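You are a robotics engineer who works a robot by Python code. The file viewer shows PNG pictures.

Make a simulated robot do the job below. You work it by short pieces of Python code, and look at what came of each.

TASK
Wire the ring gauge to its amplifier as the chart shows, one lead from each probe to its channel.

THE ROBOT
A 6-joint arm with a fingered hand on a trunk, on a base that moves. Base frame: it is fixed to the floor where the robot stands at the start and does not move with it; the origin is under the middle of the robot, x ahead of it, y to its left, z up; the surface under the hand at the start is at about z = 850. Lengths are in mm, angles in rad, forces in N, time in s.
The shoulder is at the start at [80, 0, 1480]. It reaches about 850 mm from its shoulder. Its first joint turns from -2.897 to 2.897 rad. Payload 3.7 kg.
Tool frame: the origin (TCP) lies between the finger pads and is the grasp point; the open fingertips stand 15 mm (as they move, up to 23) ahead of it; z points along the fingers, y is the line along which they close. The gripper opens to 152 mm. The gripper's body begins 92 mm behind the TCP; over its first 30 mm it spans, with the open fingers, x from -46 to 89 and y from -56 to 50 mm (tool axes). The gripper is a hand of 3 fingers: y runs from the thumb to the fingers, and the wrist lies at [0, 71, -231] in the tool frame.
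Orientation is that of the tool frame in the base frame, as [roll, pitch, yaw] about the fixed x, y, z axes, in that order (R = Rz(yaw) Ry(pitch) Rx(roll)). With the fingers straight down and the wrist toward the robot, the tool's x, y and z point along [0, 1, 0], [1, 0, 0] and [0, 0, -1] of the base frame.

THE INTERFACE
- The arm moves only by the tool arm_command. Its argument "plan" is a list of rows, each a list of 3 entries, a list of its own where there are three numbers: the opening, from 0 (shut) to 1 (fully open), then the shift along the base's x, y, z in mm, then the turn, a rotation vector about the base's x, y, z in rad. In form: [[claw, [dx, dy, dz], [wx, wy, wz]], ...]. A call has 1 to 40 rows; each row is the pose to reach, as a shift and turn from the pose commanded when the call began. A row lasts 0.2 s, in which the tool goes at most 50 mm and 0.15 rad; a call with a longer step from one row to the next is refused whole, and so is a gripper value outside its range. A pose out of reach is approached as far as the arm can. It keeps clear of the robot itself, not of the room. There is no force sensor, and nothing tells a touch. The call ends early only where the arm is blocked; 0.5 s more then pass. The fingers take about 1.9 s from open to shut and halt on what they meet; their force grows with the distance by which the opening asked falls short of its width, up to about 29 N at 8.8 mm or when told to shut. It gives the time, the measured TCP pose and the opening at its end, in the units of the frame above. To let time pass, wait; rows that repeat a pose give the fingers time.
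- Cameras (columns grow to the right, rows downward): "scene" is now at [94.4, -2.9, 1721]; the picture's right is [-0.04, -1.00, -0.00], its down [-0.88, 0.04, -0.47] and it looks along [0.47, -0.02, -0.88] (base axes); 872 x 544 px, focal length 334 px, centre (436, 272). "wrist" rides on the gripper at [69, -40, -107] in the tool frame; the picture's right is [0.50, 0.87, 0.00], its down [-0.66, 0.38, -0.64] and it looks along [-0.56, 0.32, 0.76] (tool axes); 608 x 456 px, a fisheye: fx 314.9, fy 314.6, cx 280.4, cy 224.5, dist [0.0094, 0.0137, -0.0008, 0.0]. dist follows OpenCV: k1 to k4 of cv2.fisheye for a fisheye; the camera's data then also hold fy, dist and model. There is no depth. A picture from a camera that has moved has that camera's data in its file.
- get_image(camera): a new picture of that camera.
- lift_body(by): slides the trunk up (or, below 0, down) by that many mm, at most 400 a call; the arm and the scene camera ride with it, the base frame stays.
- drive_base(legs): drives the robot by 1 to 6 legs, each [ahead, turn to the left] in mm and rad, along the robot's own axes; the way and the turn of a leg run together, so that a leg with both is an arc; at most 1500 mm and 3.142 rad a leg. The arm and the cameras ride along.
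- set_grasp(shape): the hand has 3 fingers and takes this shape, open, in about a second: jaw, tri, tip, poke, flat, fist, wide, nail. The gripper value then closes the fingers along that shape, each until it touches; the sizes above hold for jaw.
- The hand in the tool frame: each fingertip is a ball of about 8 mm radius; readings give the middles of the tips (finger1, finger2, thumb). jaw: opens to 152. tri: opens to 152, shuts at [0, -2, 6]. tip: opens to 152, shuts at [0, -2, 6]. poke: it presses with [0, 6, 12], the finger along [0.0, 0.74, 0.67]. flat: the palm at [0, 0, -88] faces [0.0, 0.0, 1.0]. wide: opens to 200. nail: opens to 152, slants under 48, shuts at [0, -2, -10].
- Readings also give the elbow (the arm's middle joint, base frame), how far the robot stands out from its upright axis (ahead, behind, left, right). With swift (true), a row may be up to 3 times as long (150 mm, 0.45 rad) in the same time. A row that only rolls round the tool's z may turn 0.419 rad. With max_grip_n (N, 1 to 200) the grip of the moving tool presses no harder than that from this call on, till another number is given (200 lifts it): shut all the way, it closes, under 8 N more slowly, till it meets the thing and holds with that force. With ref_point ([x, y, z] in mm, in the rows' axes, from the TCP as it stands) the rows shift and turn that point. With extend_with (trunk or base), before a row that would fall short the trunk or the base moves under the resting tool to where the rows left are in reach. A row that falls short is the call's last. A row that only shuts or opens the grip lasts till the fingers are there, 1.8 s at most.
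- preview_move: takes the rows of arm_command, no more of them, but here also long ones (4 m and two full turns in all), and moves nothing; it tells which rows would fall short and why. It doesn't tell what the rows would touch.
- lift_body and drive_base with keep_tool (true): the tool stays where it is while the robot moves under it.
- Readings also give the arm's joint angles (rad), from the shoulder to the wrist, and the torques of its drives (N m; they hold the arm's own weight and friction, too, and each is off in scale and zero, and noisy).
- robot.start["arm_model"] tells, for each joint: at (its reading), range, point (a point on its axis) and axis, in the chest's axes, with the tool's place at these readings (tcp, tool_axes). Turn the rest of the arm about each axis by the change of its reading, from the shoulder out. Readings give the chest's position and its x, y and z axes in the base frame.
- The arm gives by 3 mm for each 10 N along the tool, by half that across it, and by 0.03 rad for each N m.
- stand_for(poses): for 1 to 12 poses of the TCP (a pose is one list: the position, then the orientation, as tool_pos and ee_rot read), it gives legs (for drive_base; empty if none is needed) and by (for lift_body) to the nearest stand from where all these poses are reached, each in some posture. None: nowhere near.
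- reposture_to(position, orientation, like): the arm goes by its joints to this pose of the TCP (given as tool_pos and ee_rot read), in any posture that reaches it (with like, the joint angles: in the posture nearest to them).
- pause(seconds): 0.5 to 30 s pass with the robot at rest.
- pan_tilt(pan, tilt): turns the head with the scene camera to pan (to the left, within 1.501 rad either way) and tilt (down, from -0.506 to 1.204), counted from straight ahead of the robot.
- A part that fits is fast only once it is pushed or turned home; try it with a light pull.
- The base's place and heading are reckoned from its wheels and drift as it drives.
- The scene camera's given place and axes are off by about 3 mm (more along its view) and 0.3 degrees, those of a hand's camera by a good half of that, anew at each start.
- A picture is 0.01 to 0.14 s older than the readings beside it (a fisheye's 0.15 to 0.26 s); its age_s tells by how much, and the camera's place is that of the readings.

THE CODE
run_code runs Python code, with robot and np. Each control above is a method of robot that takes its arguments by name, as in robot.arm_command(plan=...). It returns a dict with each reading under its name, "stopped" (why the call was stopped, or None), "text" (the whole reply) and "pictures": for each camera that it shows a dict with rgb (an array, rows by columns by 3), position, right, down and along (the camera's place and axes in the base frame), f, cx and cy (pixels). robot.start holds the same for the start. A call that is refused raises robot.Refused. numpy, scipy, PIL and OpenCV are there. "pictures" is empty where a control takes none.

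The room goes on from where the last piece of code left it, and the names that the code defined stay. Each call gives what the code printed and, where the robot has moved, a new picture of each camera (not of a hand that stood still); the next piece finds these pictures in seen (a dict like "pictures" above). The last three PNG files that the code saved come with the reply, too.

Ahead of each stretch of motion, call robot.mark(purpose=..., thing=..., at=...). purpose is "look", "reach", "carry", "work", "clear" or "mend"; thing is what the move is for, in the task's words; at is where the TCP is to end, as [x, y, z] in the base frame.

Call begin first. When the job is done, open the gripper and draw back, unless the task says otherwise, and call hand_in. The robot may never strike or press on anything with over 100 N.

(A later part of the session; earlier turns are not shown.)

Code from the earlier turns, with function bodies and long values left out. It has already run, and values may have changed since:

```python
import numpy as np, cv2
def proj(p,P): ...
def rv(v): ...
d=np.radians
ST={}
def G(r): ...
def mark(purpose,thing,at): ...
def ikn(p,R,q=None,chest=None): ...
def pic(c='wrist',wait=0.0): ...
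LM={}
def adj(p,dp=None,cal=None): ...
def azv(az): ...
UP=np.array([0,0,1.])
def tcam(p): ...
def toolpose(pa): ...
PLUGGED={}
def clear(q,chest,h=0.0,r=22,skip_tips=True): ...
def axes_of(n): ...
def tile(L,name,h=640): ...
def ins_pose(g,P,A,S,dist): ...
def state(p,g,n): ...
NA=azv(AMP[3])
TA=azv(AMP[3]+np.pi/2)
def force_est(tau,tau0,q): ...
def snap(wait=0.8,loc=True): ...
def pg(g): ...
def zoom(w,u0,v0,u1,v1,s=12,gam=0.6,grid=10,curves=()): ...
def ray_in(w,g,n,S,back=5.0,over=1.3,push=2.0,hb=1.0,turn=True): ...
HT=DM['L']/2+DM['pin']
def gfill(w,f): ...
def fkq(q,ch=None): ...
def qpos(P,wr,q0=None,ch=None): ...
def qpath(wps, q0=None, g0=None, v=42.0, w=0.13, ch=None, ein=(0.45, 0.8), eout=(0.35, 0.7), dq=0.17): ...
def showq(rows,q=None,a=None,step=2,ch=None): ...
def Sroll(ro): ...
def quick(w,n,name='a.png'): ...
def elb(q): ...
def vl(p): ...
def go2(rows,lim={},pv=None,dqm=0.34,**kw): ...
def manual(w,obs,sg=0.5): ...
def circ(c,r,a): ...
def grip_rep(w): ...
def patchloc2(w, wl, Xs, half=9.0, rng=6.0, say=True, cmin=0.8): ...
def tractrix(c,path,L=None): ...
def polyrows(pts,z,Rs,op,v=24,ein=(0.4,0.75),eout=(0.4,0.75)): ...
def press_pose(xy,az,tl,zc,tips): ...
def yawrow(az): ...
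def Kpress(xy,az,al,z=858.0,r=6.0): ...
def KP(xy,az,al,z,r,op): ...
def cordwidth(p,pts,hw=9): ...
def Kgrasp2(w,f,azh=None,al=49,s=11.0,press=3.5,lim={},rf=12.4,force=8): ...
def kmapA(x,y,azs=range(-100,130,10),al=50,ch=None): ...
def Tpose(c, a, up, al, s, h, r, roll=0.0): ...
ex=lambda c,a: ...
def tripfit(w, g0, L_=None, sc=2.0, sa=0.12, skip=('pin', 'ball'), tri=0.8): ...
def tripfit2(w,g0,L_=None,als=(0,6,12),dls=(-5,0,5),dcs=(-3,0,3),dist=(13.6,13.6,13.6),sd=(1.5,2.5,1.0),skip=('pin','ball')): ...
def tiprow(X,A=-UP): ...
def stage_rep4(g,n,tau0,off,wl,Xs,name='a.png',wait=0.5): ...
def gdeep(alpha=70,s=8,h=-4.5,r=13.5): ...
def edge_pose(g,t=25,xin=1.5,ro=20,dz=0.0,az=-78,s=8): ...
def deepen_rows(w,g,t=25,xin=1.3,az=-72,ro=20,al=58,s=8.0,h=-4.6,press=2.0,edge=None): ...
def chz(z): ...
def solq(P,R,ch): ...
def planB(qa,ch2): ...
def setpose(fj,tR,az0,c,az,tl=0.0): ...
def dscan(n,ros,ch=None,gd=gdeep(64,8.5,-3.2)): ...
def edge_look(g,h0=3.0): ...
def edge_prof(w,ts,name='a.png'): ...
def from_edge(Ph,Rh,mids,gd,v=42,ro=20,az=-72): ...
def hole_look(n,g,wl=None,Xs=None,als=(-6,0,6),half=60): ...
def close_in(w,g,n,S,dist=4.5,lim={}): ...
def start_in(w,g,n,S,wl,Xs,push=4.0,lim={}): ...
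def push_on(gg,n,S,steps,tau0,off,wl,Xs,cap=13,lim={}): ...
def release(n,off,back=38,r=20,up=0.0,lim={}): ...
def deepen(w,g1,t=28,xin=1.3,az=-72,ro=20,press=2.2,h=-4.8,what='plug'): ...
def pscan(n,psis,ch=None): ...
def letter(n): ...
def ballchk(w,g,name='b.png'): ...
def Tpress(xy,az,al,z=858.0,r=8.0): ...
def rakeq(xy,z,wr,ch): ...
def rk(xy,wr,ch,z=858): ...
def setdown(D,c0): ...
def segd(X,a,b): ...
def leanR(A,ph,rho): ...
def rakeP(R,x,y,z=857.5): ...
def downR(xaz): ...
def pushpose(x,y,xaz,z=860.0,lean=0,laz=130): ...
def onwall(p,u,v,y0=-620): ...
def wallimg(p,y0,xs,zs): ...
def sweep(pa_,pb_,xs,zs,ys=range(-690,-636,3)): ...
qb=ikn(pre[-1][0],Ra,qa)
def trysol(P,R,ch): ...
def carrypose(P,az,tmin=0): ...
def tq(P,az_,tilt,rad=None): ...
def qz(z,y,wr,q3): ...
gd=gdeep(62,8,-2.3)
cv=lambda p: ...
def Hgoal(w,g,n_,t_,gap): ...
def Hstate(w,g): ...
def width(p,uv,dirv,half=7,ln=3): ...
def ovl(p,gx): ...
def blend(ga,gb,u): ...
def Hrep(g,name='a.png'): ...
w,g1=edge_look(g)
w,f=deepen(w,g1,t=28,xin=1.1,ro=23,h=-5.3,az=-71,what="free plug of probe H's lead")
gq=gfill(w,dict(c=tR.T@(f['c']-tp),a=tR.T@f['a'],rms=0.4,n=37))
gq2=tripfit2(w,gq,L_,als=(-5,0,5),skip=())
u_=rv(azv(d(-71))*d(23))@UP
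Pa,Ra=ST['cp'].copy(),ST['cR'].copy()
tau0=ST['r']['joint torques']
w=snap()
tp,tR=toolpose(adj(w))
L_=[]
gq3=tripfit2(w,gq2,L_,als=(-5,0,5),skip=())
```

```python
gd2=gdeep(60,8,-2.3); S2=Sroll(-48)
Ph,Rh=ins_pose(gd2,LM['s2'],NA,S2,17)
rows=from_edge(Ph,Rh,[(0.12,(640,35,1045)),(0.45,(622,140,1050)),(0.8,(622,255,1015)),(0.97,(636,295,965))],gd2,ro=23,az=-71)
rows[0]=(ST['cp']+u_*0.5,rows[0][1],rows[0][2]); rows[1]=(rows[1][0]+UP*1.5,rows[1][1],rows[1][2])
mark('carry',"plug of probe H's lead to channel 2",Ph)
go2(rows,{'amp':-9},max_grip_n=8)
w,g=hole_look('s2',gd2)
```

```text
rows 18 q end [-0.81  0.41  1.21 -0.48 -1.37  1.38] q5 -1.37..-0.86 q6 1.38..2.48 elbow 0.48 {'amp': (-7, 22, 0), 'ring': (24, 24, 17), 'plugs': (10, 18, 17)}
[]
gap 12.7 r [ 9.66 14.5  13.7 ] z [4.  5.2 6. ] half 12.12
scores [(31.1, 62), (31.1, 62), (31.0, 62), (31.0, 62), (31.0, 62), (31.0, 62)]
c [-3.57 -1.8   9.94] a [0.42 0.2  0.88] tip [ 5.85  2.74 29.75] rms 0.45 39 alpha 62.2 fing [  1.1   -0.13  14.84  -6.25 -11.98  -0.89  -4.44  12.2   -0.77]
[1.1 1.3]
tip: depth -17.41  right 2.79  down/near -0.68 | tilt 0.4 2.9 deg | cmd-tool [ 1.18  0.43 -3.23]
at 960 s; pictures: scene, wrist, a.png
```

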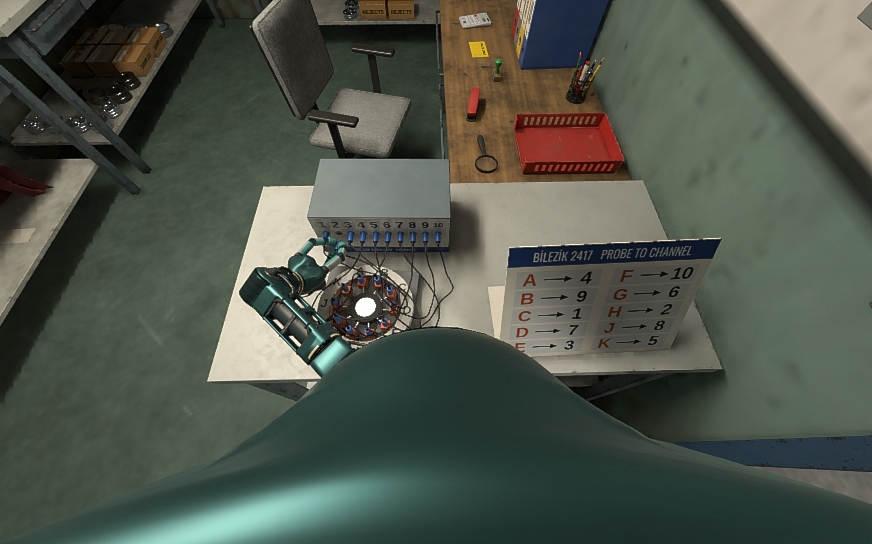

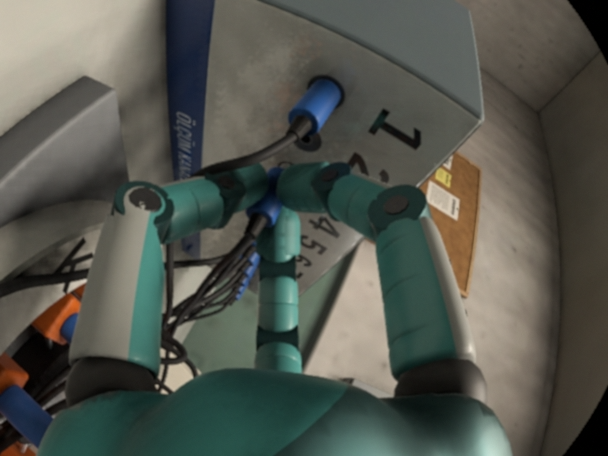

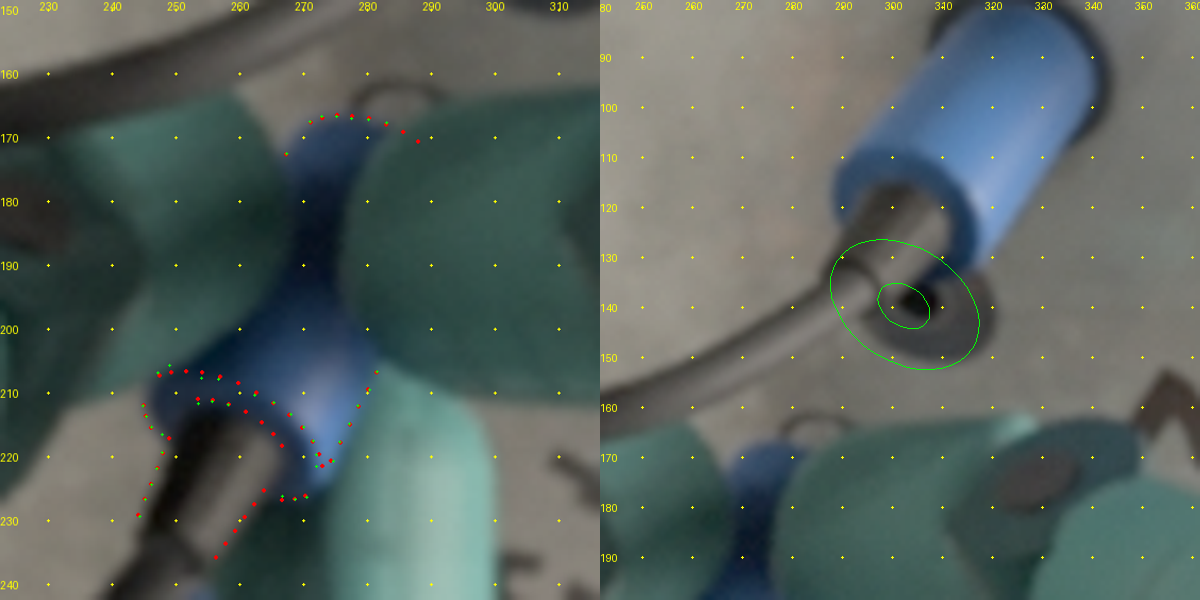

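```python
manual(w,{'s2':(305.0,138.1)},sg=0.3); state(w,g,'s2'); pa=adj(w)
tc=tcam(w); b=g['c']+g['a']*(HT-2.55); m=proj(tc,b); th=np.linspace(0,2*np.pi,40); rr=2.55*315/np.linalg.norm(b-tc['position']); print(m,rr)
zoom(w,265,65,355,180,s=8,gam=0.6,grid=10,curves=[(proj(pa,circ(LM[k],r_,-NA)),(0,255,0)) for k in ('s1','s2') for r_ in (3,8.6)]+[(m+rr*np.stack([np.cos(th),np.sin(th)],1),(0,255,255))]).save('a.png')
```

```text
loc ['s2'] [-1.04 -0.58 -0.66] [ 0.6  0.7 -1.6] res [0.1]
tip: depth -18.61  right 3.59  down/near 0.11 | tilt 0.5 3.0 deg | cmd-tool [ 2.41  1.11 -2.46]
[286.54 167.5 ] 5.080352425595803
at 960 s; pictures: a.png
```

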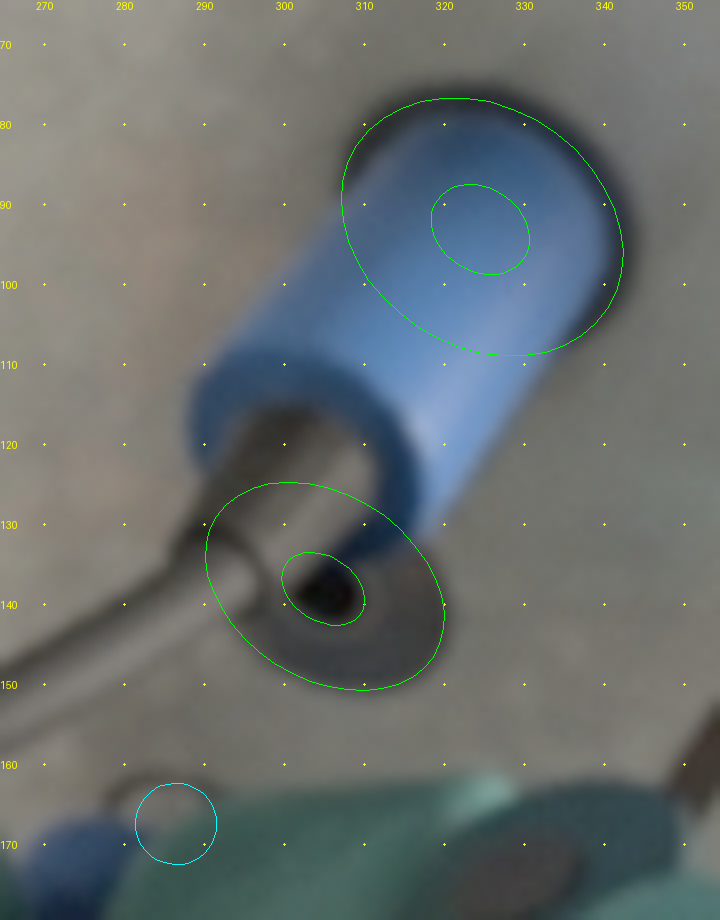

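```python
m1=proj(pa,LM['s1']); manual(w,{'s2':(305.0,138.3),'s1':(m1[0]+0.5,m1[1]-0.7)},sg=0.3); state(w,g,'s2')
wl=w; Xs=[(LM['s1']+UP*30,-NA),(LM['s1']+TA*12+UP*-4,-NA),(LM['s1']+TA*24+UP*56,-NA)]
close_in(w,g,'s2',S2,lim={'plugs':2})
w,g=hole_look('s2',g,wl,Xs[:1],als=(-3,0,4),half=40)
```

```text
loc ['s2', 's1'] [-0.3  -1.69 -0.83] [ 0.5  0.7 -0.7] res [0.19 0.22]
tip: depth -17.69  right 4.57  down/near 0.28 | tilt 0.5 3.0 deg | cmd-tool [ 1.57  2.17 -2.29]
rows 3 q end [-0.81  0.42  1.16 -0.53 -1.29  1.41] q5 -1.33..-1.29 q6 1.40..1.41 elbow 0.82 {'amp': (15, 17, 2), 'gauge': (29, 24, 1), 'ring': (27, 24, 0), 'plugs': (5, 17, 2)}
[]
[670.1 330.2 974.1] corr 0.98 [2.75 0.25]
loc ['_0'] [-0.77 -1.8  -0.29] [ 0.4  0.2 -1.4] res [0.19]
gap 12.7 r [ 9.66 14.5  13.7 ] z [4.  5.2 6. ] half 12.12
scores [(20.6, 64), (20.2, 64), (20.0, 64), (19.8, 64), (19.5, 63), (19.3, 64)]
c [-4.33 -1.32 10.07] a [0.37 0.24 0.9 ] tip [ 4.02  3.99 30.17] rms 0.47 27 alpha 63.8 fing [  0.74   0.71  15.3   -5.51 -11.5   -0.62  -5.02  12.74  -0.47]
[1.2 1.7]
tip: depth -5.24  right 2.96  down/near -1.38 | tilt 3.3 -1.4 deg | cmd-tool [ 1.98  2.62 -2.49]
at 961 s; pictures: scene, wrist, a.png
```

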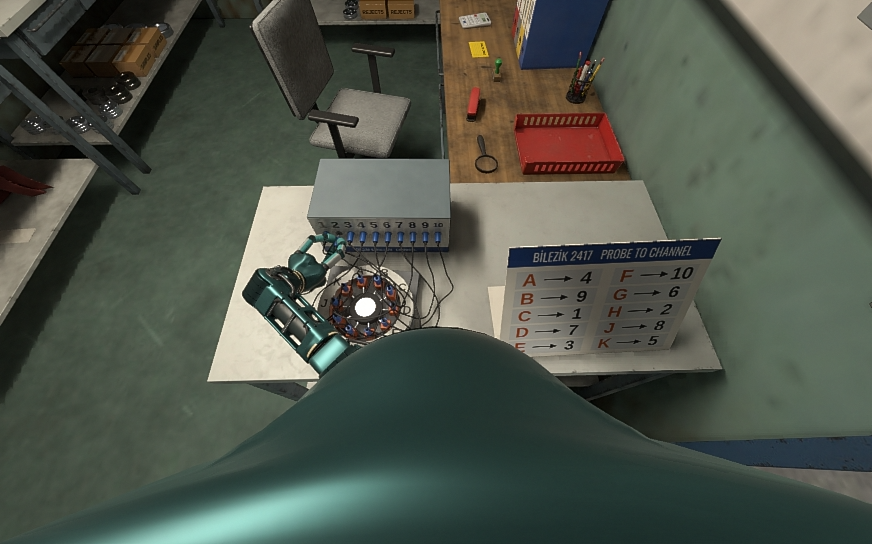

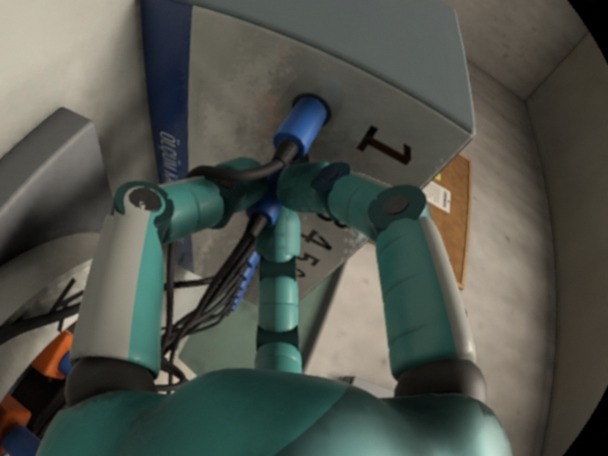

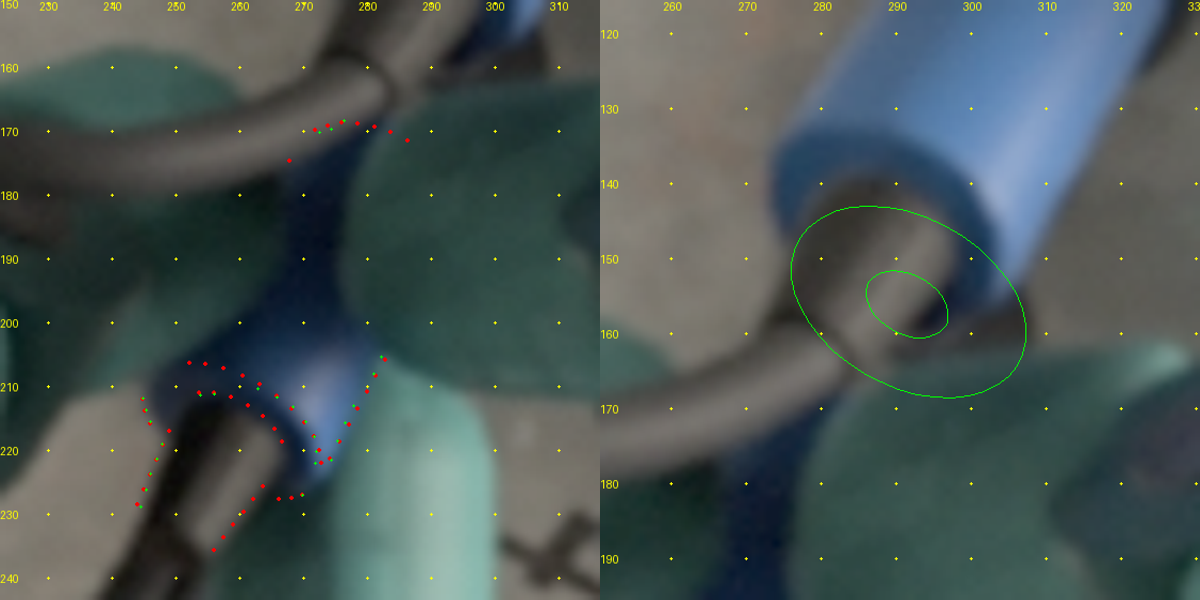

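```python
g=tripfit2(wl,gd2,None,als=(0,4)); state(w,g,'s2'); pa=adj(w)
def ringov(p): 
    pa=adj(p); m=proj(pa,LM['s1']); return zoom(p,m[0]-45,m[1]-28,m[0]+35,m[1]+72,s=8,gam=0.6,grid=10,curves=[(proj(pa,circ(LM[k],r_,-NA)),(0,255,0)) for k in ('s1','s2') for r_ in (8.6,)])
tile([ringov(wl),ringov(w)],'a.png',h=800)
```

```text
scores [(31.4, 62), (31.1, 62), (31.0, 62), (31.0, 62), (31.0, 62), (30.9, 62)]
c [-3.57 -1.8   9.94] a [0.42 0.2  0.88] tip [ 5.85  2.74 29.75] rms 0.44 39 alpha 62.2 fing [  1.1   -0.13  14.84  -6.25 -11.98  -0.89  -4.44  12.2   -0.77]
[1.1 1.3]
tip: depth -5.09  right 0.84  down/near -0.61 | tilt 0.1 -0.1 deg | cmd-tool [ 1.98  2.62 -2.49]
at 961 s; pictures: a.png
```

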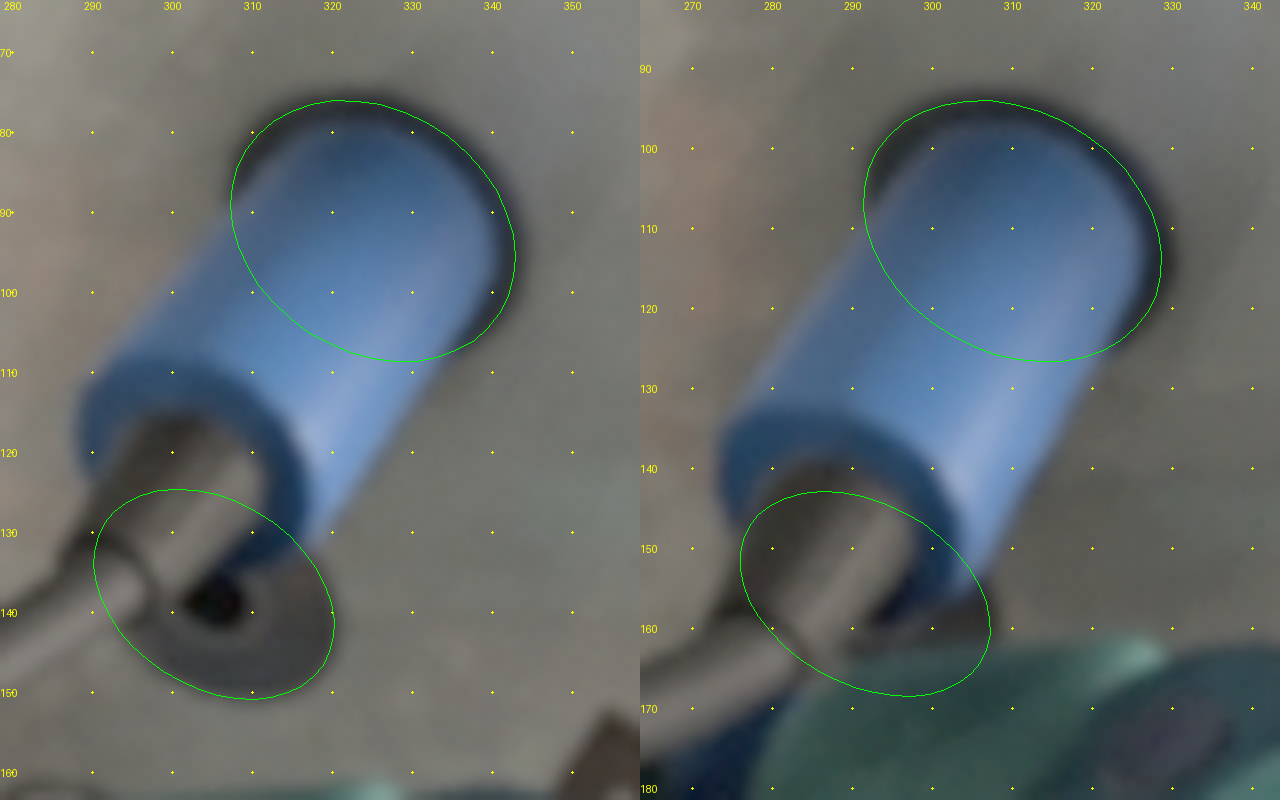

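```python
m1=proj(pa,LM['s1']); m2=proj(pa,LM['s2']); manual(w,{'s2':(m2[0]+0.6,m2[1]),'s1':(m1[0]+0.3,m1[1])},sg=0.3); state(w,g,'s2')
wl=w; Xs=[(LM['s1']+UP*30,-NA)]
rows=ray_in(w,g,'s2',S2,back=2,over=0.6,push=4.0); tau0=ST['r']['joint torques']; off=ST['cp']-toolpose(adj(w))[0]
mark('work','plug into channel 2',rows[-1][0]); go2(rows,{'amp':-3,'ring':-3,'plugs':1},pv=False,max_grip_n=9)
def Srep(g,n='s2',name='a.png'):
    w=snap(wait=0.5); patchloc2(w,wl,Xs,say=False); tp,tR=toolpose(adj(w)); ax,ay,nn=axes_of(n); M_=np.stack([-nn,ax,ay],1)
    print('dp',w.get('dp',[0])[:3],'force',force_est(ST['r']['joint torques'],tau0,ST['q'])@M_,'lag',(ST['cp']-tp-off)@M_); grip_rep(w); print('fingers from hole',((w['tips']@tR.T+tp-LM[n])@M_).ravel()); state(w,g,n)
    tile([ringov(w),ovl(w,g)],name,h=720); return w
w=Srep(g)
```

```text
loc ['s2', 's1'] [-1.23 -1.37 -0.36] [ 0.8  0.4 -1.6] res [0.19 0.13]
tip: depth -5.60  right 0.46  down/near -0.47 | tilt 0.1 -0.1 deg | cmd-tool [ 2.47  2.2  -2.37]
ray [ 0.59 -0.8  -0.06] turn [-0.1  0.1  0.1]
rows 5 q end [-0.79  0.45  1.11 -0.53 -1.27  1.4 ] q5 -1.28..-1.27 q6 1.40..1.41 elbow 0.86 {'amp': (4, 17, 4), 'gauge': (29, 24, 0), 'plugs': (3, 17, 0)}
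dp [-0.4  -0.65 -1.39] force [3.15 1.24 0.01] lag [1.81 1.31 0.09]
gap 12.0 r [ 8.05 13.69 13.7 ] z [3.4 5.7 6. ] half 11.91
fingers from hole [-18.45 -11.36  -8.91 -23.65   7.15  -8.41 -22.65  -8.51   9.51]
tip: depth 4.15  right -0.88  down/near -0.16 | tilt -0.0 -0.3 deg | cmd-tool [ 4.18  0.76 -2.46]
at 962 s; pictures: scene, wrist, a.png
```

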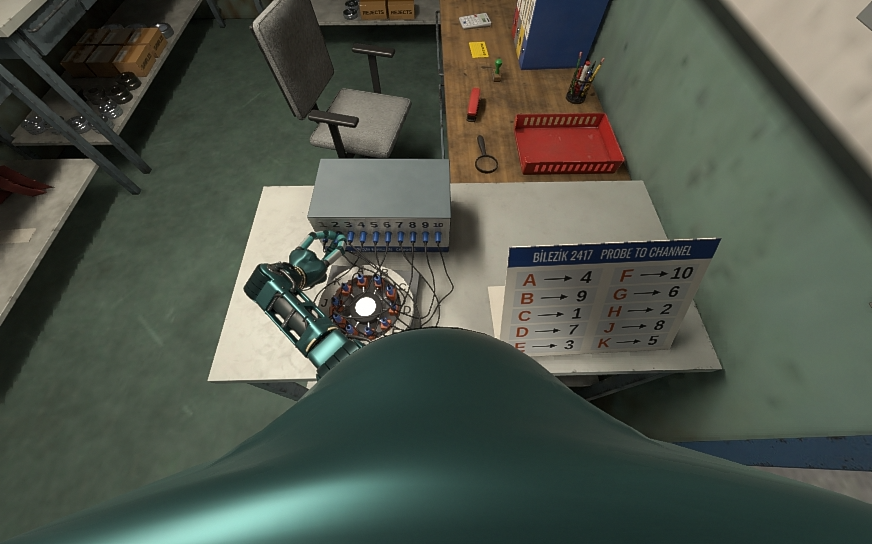

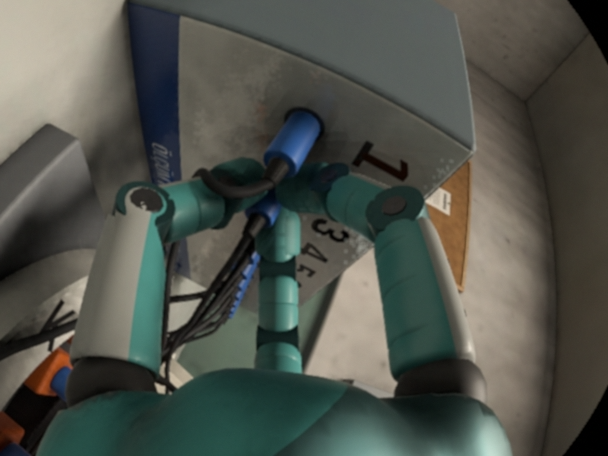

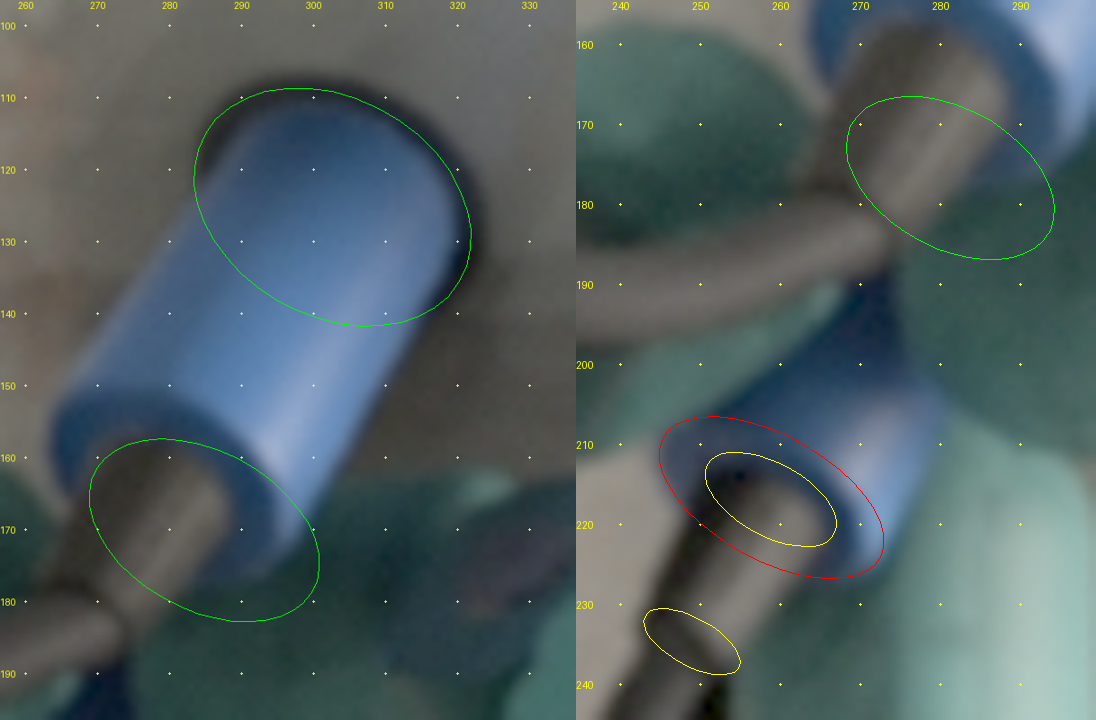

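```python
Pa,Ra=ST['cp'].copy(),ST['cR'].copy()
go2([(Pa+NA*x-S2*y,Ra,ST['cg']) for x,y in ((2.5,.6),(6,1),(9.5,1))],{'amp':-12,'ring':-12,'plugs':0},pv=False,max_grip_n=13)
w=Srep(g)
```

```text
rows 3 q end [-0.76  0.47  1.06 -0.52 -1.24  1.39] q5 -1.26..-1.24 q6 1.39..1.39 elbow 0.87 {'amp': (-6, 17, 2), 'gauge': (28, 24, 1), 'plugs': (4, 18, 0)}
dp [-1.94 -1.52 -0.13] force [8.46 1.84 4.12] lag [4.51 1.25 0.88]
gap 12.9 r [ 7.61 13.69 13.6 ] z [2.6 5.7 4.6] half 11.85
fingers from hole [-12.57 -10.53  -9.02 -16.86   7.96  -8.52 -17.07  -8.11   8.91]
tip: depth 10.96  right -0.07  down/near -0.34 | tilt 0.0 -0.4 deg | cmd-tool [ 6.88  0.64 -3.24]
at 963 s; pictures: scene, wrist, a.png
```

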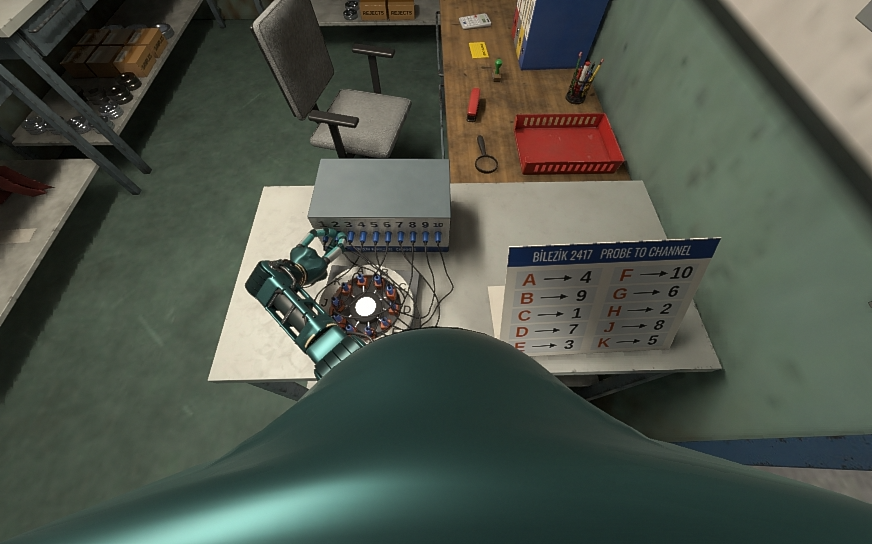

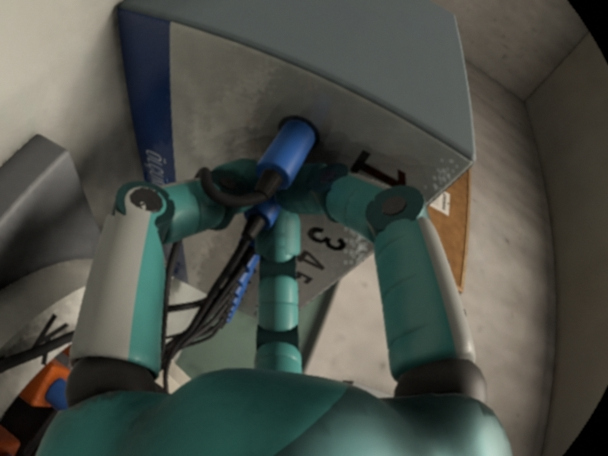

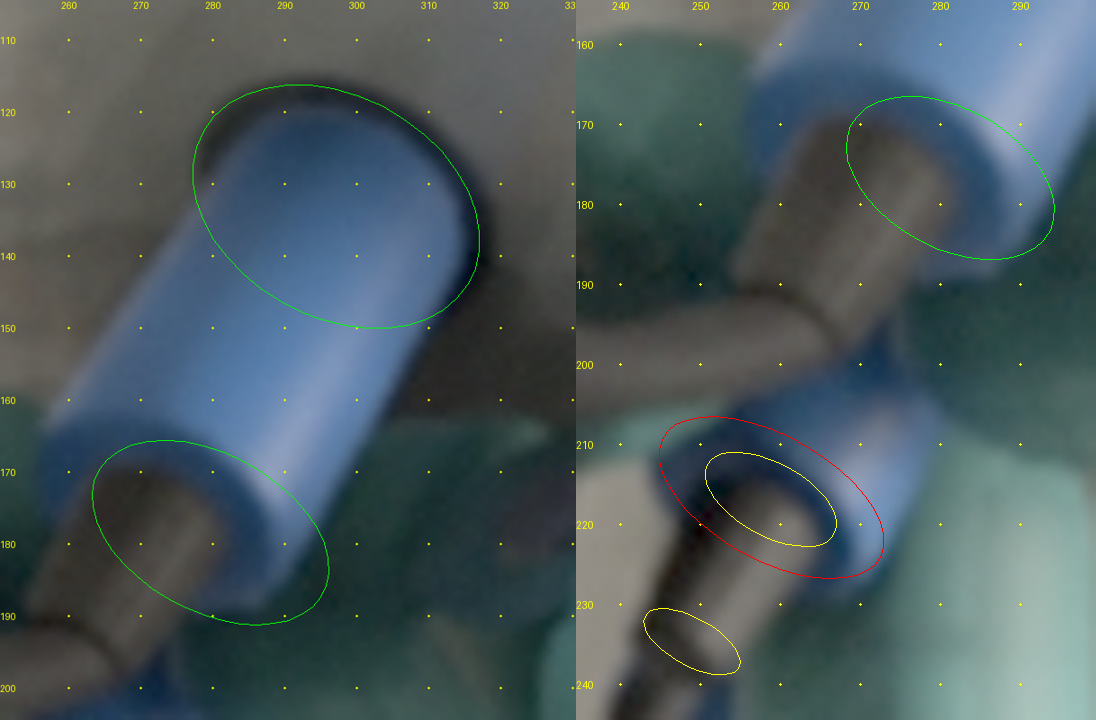

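```python
Pa,Ra=ST['cp'].copy(),ST['cR'].copy()
go2([(Pa+NA*x-S2*y,Ra,ST['cg']) for x,y in ((2.2,0),(4.4,-0.3))],{'amp':-14,'ring':-12,'plugs':0},pv=False,max_grip_n=14)
w=Srep(g)
```

```text
rows 2 q end [-0.76  0.49  1.03 -0.52 -1.23  1.39] q5 -1.23..-1.23 q6 1.39..1.39 elbow 0.90 {'amp': (-10, 17, 1), 'gauge': (28, 24, 0), 'plugs': (4, 18, 0)}
no landmarks
dp [0] force [15.46  0.38  5.03] lag [7.17 4.22 1.08]
gap 12.9 r [ 7.61 14.05 13.6 ] z [2.6 5.  4.6] half 11.86
fingers from hole [-10.83 -13.74  -9.41 -16.04   4.95  -8.78 -15.36 -11.28   8.51]
tip: depth 12.70  right -3.29  down/near -0.72 | tilt -0.0 -0.3 deg | cmd-tool [ 9.33 -2.51 -3.45]
at 964 s; pictures: scene, wrist, a.png
```

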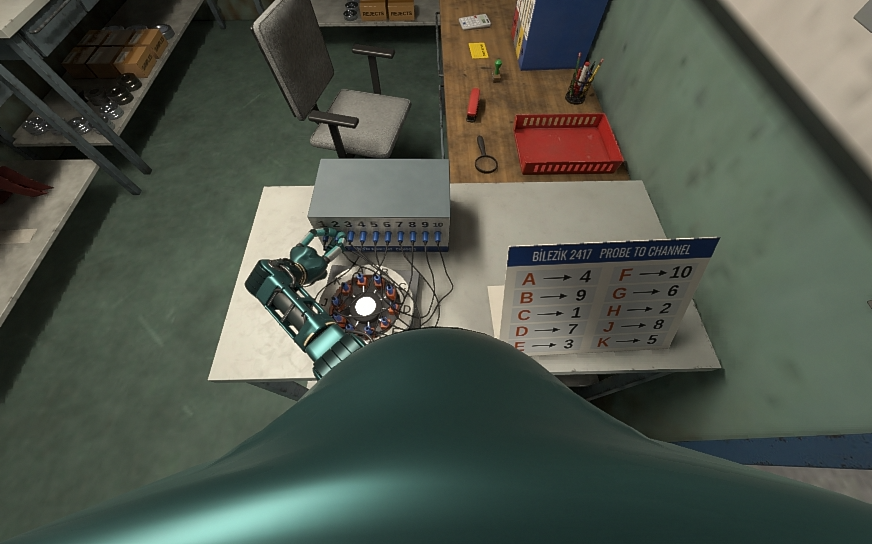

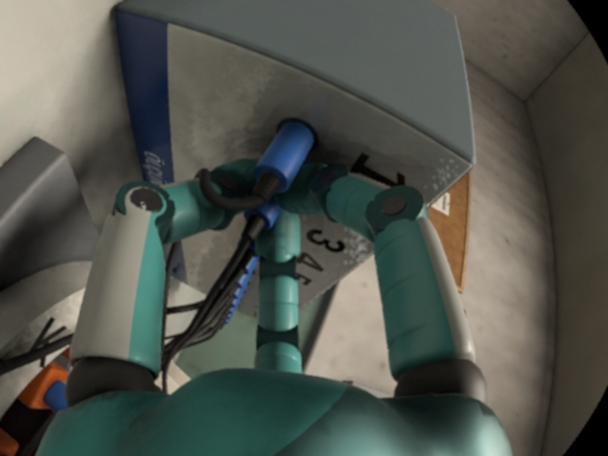

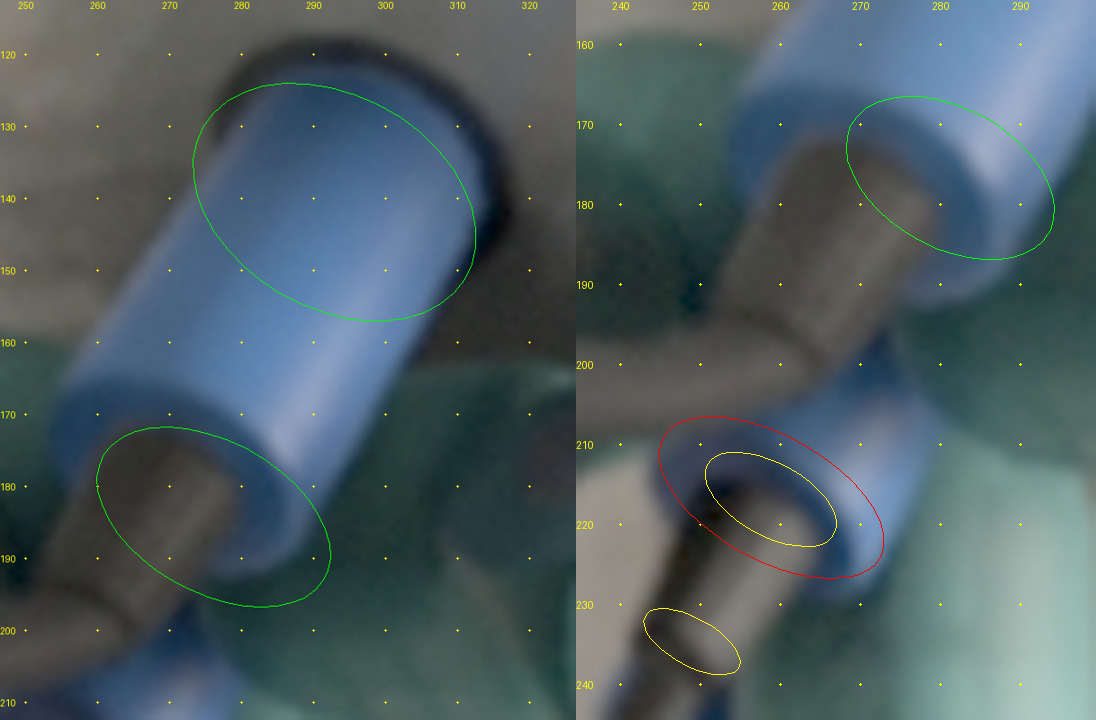

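```python
m1=proj(adj(w),LM['s1']); manual(w,{'s1':(m1[0]+3.2,m1[1]-5.3)},sg=0.3); state(w,g,'s2')
release('s2',off*[0.5,0.8,0.8],back=38,r=18.5,up=6,lim={'amp':-14})
w=snap(); patchloc2(w,wl,[(LM['s1']+UP*30,-NA)]); hh=quick(w,'s2'); quick(w,'s1','b.png'); print(ST['cp'])
```

```text
loc ['s1'] [-2.25 -0.99 -0.14] [ 0.1  0.2 -1.4] res [0.07]
tip: depth 10.36  right -2.00  down/near -0.55 | tilt 0.0 -0.3 deg | cmd-tool [11.74 -1.43 -3.28]
rows 5 q end [-0.87  0.4   1.24 -0.53 -1.39  1.42] q5 -1.39..-1.23 q6 1.39..1.42 elbow 0.82 {'amp': (-6, 17, 0), 'gauge': (28, 24, 1), 'plugs': (3, 17, 1)}
[670.1 330.2 974.1] corr 0.99 [0.5  1.75]
loc ['_0'] [-0.17 -0.2  -1.43] [ 0.7  0.9 -0.5] res [0.25]
s2: tip depth 9.3 right 0.2 down -0.3; tilt right 2.0 down -0.5; rms 0.39 n 47 [0.9 1.2]
s1: tip depth 9.9 right 0.1 down -0.4; tilt right 0.5 down -1.8; rms 0.30 n 64 [0.8 0.8]
[609.69 326.3  964.75]
at 965 s; pictures: scene, wrist, a.png, b.png
```

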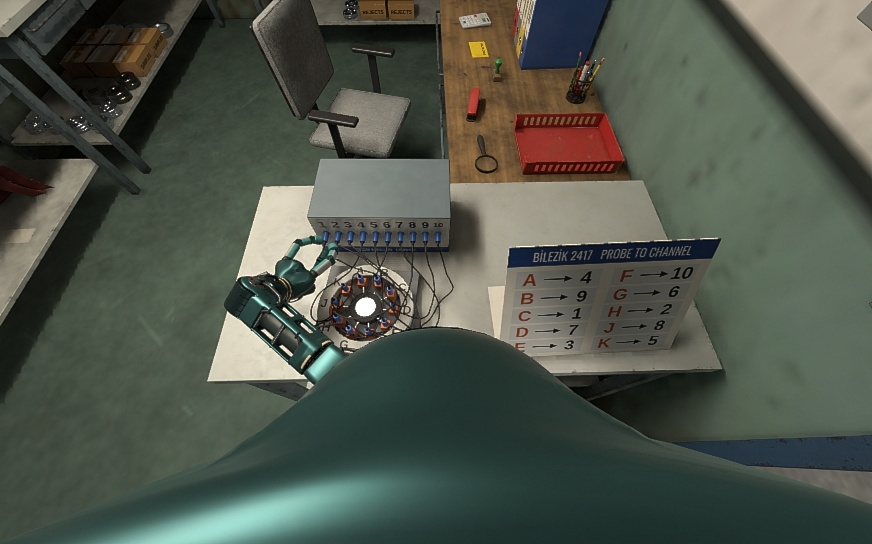

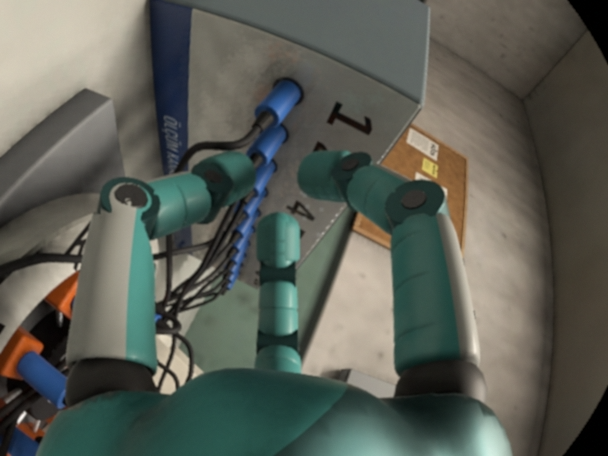

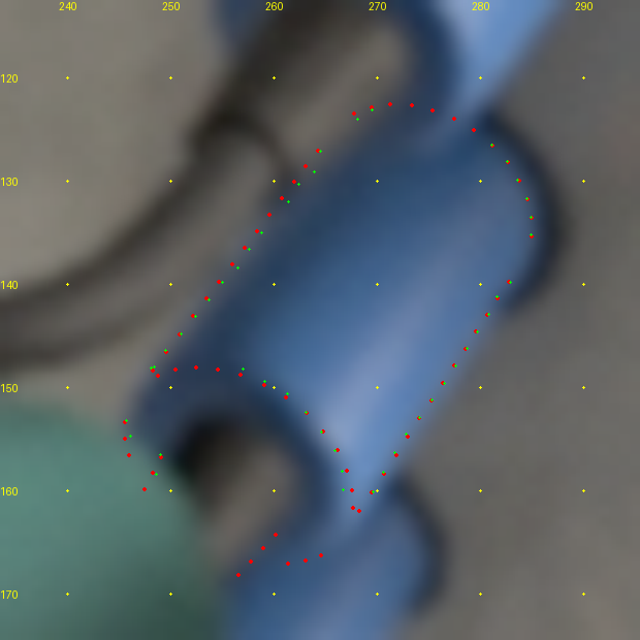

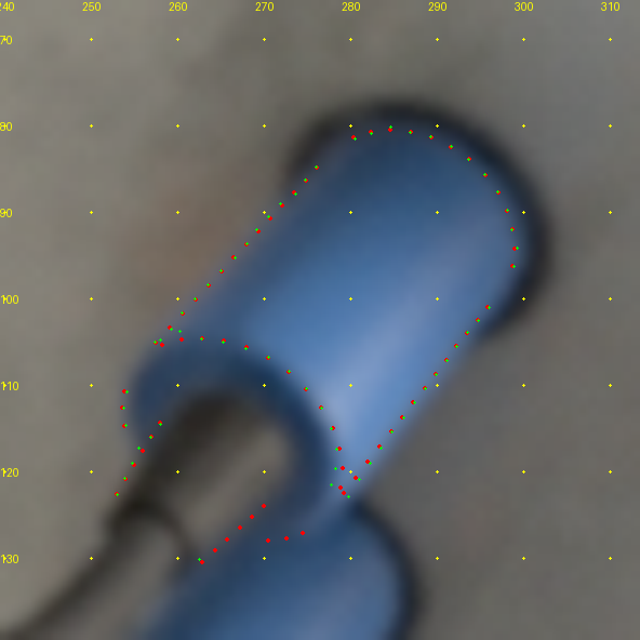

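```python
PLUGGED['s2']=(LM['s2'].copy(),-NA.copy()); print(len(PLUGGED),sorted(PLUGGED))
tc=tcam(w); PT=np.array([P+a*12 for P,a in PLUGGED.values()]); q0=ikn(ST['cp'],ST['cR'])
def viewscore(q):
    P,R=fkq(q); uv=proj(tc,(PT-P)@R); u,v=uv[:,0],uv[:,1]
    free=(u>15)&(u<590)&(v>8)&(v<355)&~((u<150)&(v>85)&(u>25))&~((u>395)&(v>85)&(u<530))&~((abs(u-278)<28)&(v>285))
    cam=P+R@np.asarray(tc['position']); return free.sum(),np.linalg.norm(PT-cam,axis=1).mean(),cam
res=[]
for P in [(x,y,z) for x in (520,560,600) for y in (240,280,320) for z in (1060,1090)]:
    for q4 in np.arange(-0.6,1.01,0.2):
        for q5 in (-1.2,-1.45,-1.7):
            for q6 in np.arange(0.8,2.81,0.25):
                try: q=qpos(P,(q4,q5,q6)) if (q6==0.8) else None
                except AssertionError: break
                if q is not None: qb=q
                q=qb.copy(); q[5]=q6; n_,dm,cam=viewscore(q)
                if n_>=19:
                    c_=clear(q,ST['chest'],ST['h'],r=84)
                    if min(c_['plugs'][0],c_['amp'][0])>45 and elb(q)>0: res.append((-n_*100+dm+40*np.abs(q-q0).max(),n_,round(dm),np.round(fkq(q)[0]),np.round(cam),np.round(q,2),c_['plugs'][0],c_['amp'][0]))
res.sort(key=lambda r:r[0])
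for r_ in res[:8]: print(r_[1:])
```

```text
20 ['A', 'B', 'C', 'D', 'E', 'F', 'G', 'H', 'J', 'K', 's1', 's10', 's2', 's3', 's4', 's5', 's6', 's7', 's8', 's9']
at 965 s; pictures: none, as the robot has not moved
```

```python
res=[]
for P in [(x,y,z) for x in (520,570) for y in (200,260,320) for z in (1080,1130)]:
    for q4 in np.arange(-0.6,1.01,0.32):
        for q5 in (-1.2,-1.5,-1.8):
            try: qb=qpos(P,(q4,q5,1.8))
            except AssertionError: continue
            for q6 in np.arange(0.6,2.81,0.3):
                q=qb.copy(); q[5]=q6; n_,dm,cam=viewscore(q)
                if n_>=15:
                    c_=clear(q,ST['chest'],ST['h'],r=84)
                    if min(c_['plugs'][0],c_['amp'][0])>45 and elb(q)>0: res.append((-n_*100+dm+40*np.abs(q-q0).max(),n_,round(dm),np.round(fkq(q)[0]),np.round(cam),np.round(q,2),c_['plugs'][0],c_['amp'][0]))
res.sort(key=lambda r:r[0]); print(np.round(q0,2))
for r_ in res[:10]: print(r_[1:])
```

```text
[-0.88  0.39  1.27 -0.54 -1.4   1.42]
(np.int64(20), 312, array([ 478.,  221., 1063.]), array([ 473.,  227., 1200.]), array([-0.71, -0.16,  2.47, -0.28, -1.2 ,  2.7 ]), 67, 147)
(np.int64(20), 315, array([ 517.,  278., 1070.]), array([ 536.,  293., 1205.]), array([-0.75,  0.19,  2.23, -0.28, -1.5 ,  2.7 ]), 84, 110)
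(np.int64(20), 318, array([ 474.,  264., 1063.]), array([ 480.,  308., 1192.]), array([-0.97,  0.08,  2.25, -0.6 , -1.5 ,  2.7 ]), 69, 141)
(np.int64(20), 330, array([ 528.,  263., 1094.]), array([ 558.,  320., 1215.]), array([-0.74,  0.36,  2.14, -0.28, -1.8 ,  2.4 ]), 123, 108)
(np.int64(20), 320, array([ 476.,  276., 1063.]), array([ 470.,  281., 1199.]), array([-0.83, -0.09,  2.4 , -0.28, -1.2 ,  2.7 ]), 68, 159)
(np.int64(20), 327, array([ 525.,  210., 1099.]), array([ 557.,  224., 1231.]), array([-0.32,  0.25,  2.39,  0.36, -1.8 ,  2.4 ]), 124, 130)
(np.int64(20), 334, array([ 526.,  264., 1097.]), array([ 555.,  301., 1225.]), array([-0.6 ,  0.32,  2.27,  0.04, -1.8 ,  2.4 ]), 125, 126)
(np.int64(20), 337, array([ 486.,  262., 1086.]), array([ 481.,  306., 1215.]), array([-0.83,  0.05,  2.41, -0.28, -1.5 ,  2.4 ]), 94, 156)
(np.int64(20), 340, array([ 482.,  267., 1090.]), array([ 485.,  286., 1225.]), array([-0.66,  0.03,  2.49,  0.04, -1.5 ,  2.4 ]), 99, 167)
(np.int64(20), 339, array([ 473.,  319., 1063.]), array([ 477.,  365., 1192.]), array([-1.06,  0.17,  2.13, -0.6 , -1.5 ,  2.7 ]), 81, 151)
at 965 s; pictures: none, as the robot has not moved
```

```python
qf=np.array([-0.75,0.2,2.25,-0.28,-1.5,2.7])
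q1_=qpos((597,333,1003),q0[3:]+(qf[3:]-q0[3:])*0.03); q2_=qpos((560,315,1055),q0[3:]+(qf[3:]-q0[3:])*0.4)
rows=qpath([(q1_,G(18.5)),(q2_,0.35),(qf,1.0)],v=42,w=0.14,dq=0.2); showq(rows)
mark('clear','the wired gauge and amplifier',rows[-1][0]); go2(rows,{'plugs':15,'amp':15},max_grip_n=29)
w=snap(wait=1.5); s_=pic('scene',wait=0.1); print(ST['r']['finger_gap'] if 'finger_gap' in ST['r'] else '',ST['p'])
zoom(w,100,40,460,370,s=4,gam=0.7,grid=40).save('a.png')
```

```text
0 [605. 330. 978.] [-0.89  0.36  1.35 -0.53 -1.4   1.43] z [ 0.9 -0.4 -0.3] 
2 [ 593.  330. 1023.] [-0.91  0.29  1.6  -0.52 -1.41  1.52] z [ 0.9 -0.4 -0.3] 
4 [ 579.  321. 1044.] [-0.91  0.27  1.75 -0.48 -1.42  1.7 ] z [ 0.8 -0.4 -0.3] 
6 [ 563.  315. 1053.] [-0.91  0.25  1.86 -0.44 -1.44  1.9 ] z [ 0.8 -0.5 -0.4] 
8 [ 547.  310. 1063.] [-0.9   0.23  1.98 -0.4  -1.45  2.1 ] z [ 0.7 -0.4 -0.6] 
10 [ 535.  300. 1070.] [-0.86  0.22  2.08 -0.36 -1.47  2.3 ] z [ 0.6 -0.4 -0.7] 
12 [ 526.  289. 1075.] [-0.81  0.21  2.17 -0.32 -1.48  2.49] z [ 0.6 -0.3 -0.8] 
14 [ 520.  282. 1078.] [-0.76  0.2   2.24 -0.29 -1.5   2.66] z [ 0.5 -0.2 -0.8] 
15 [ 519.  281. 1079.] [-0.75  0.2   2.25 -0.28 -1.5   2.7 ] z [ 0.5 -0.2 -0.8] 
rows 16 q end [-0.75  0.2   2.25 -0.28 -1.5   2.7 ] q5 -1.50..-1.40 q6 1.43..2.70 elbow 0.62 {'plugs': (23, 22, 0)}
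120.1 [ 517.9  280.  1079.4]
at 969 s; pictures: scene, wrist, a.png
```

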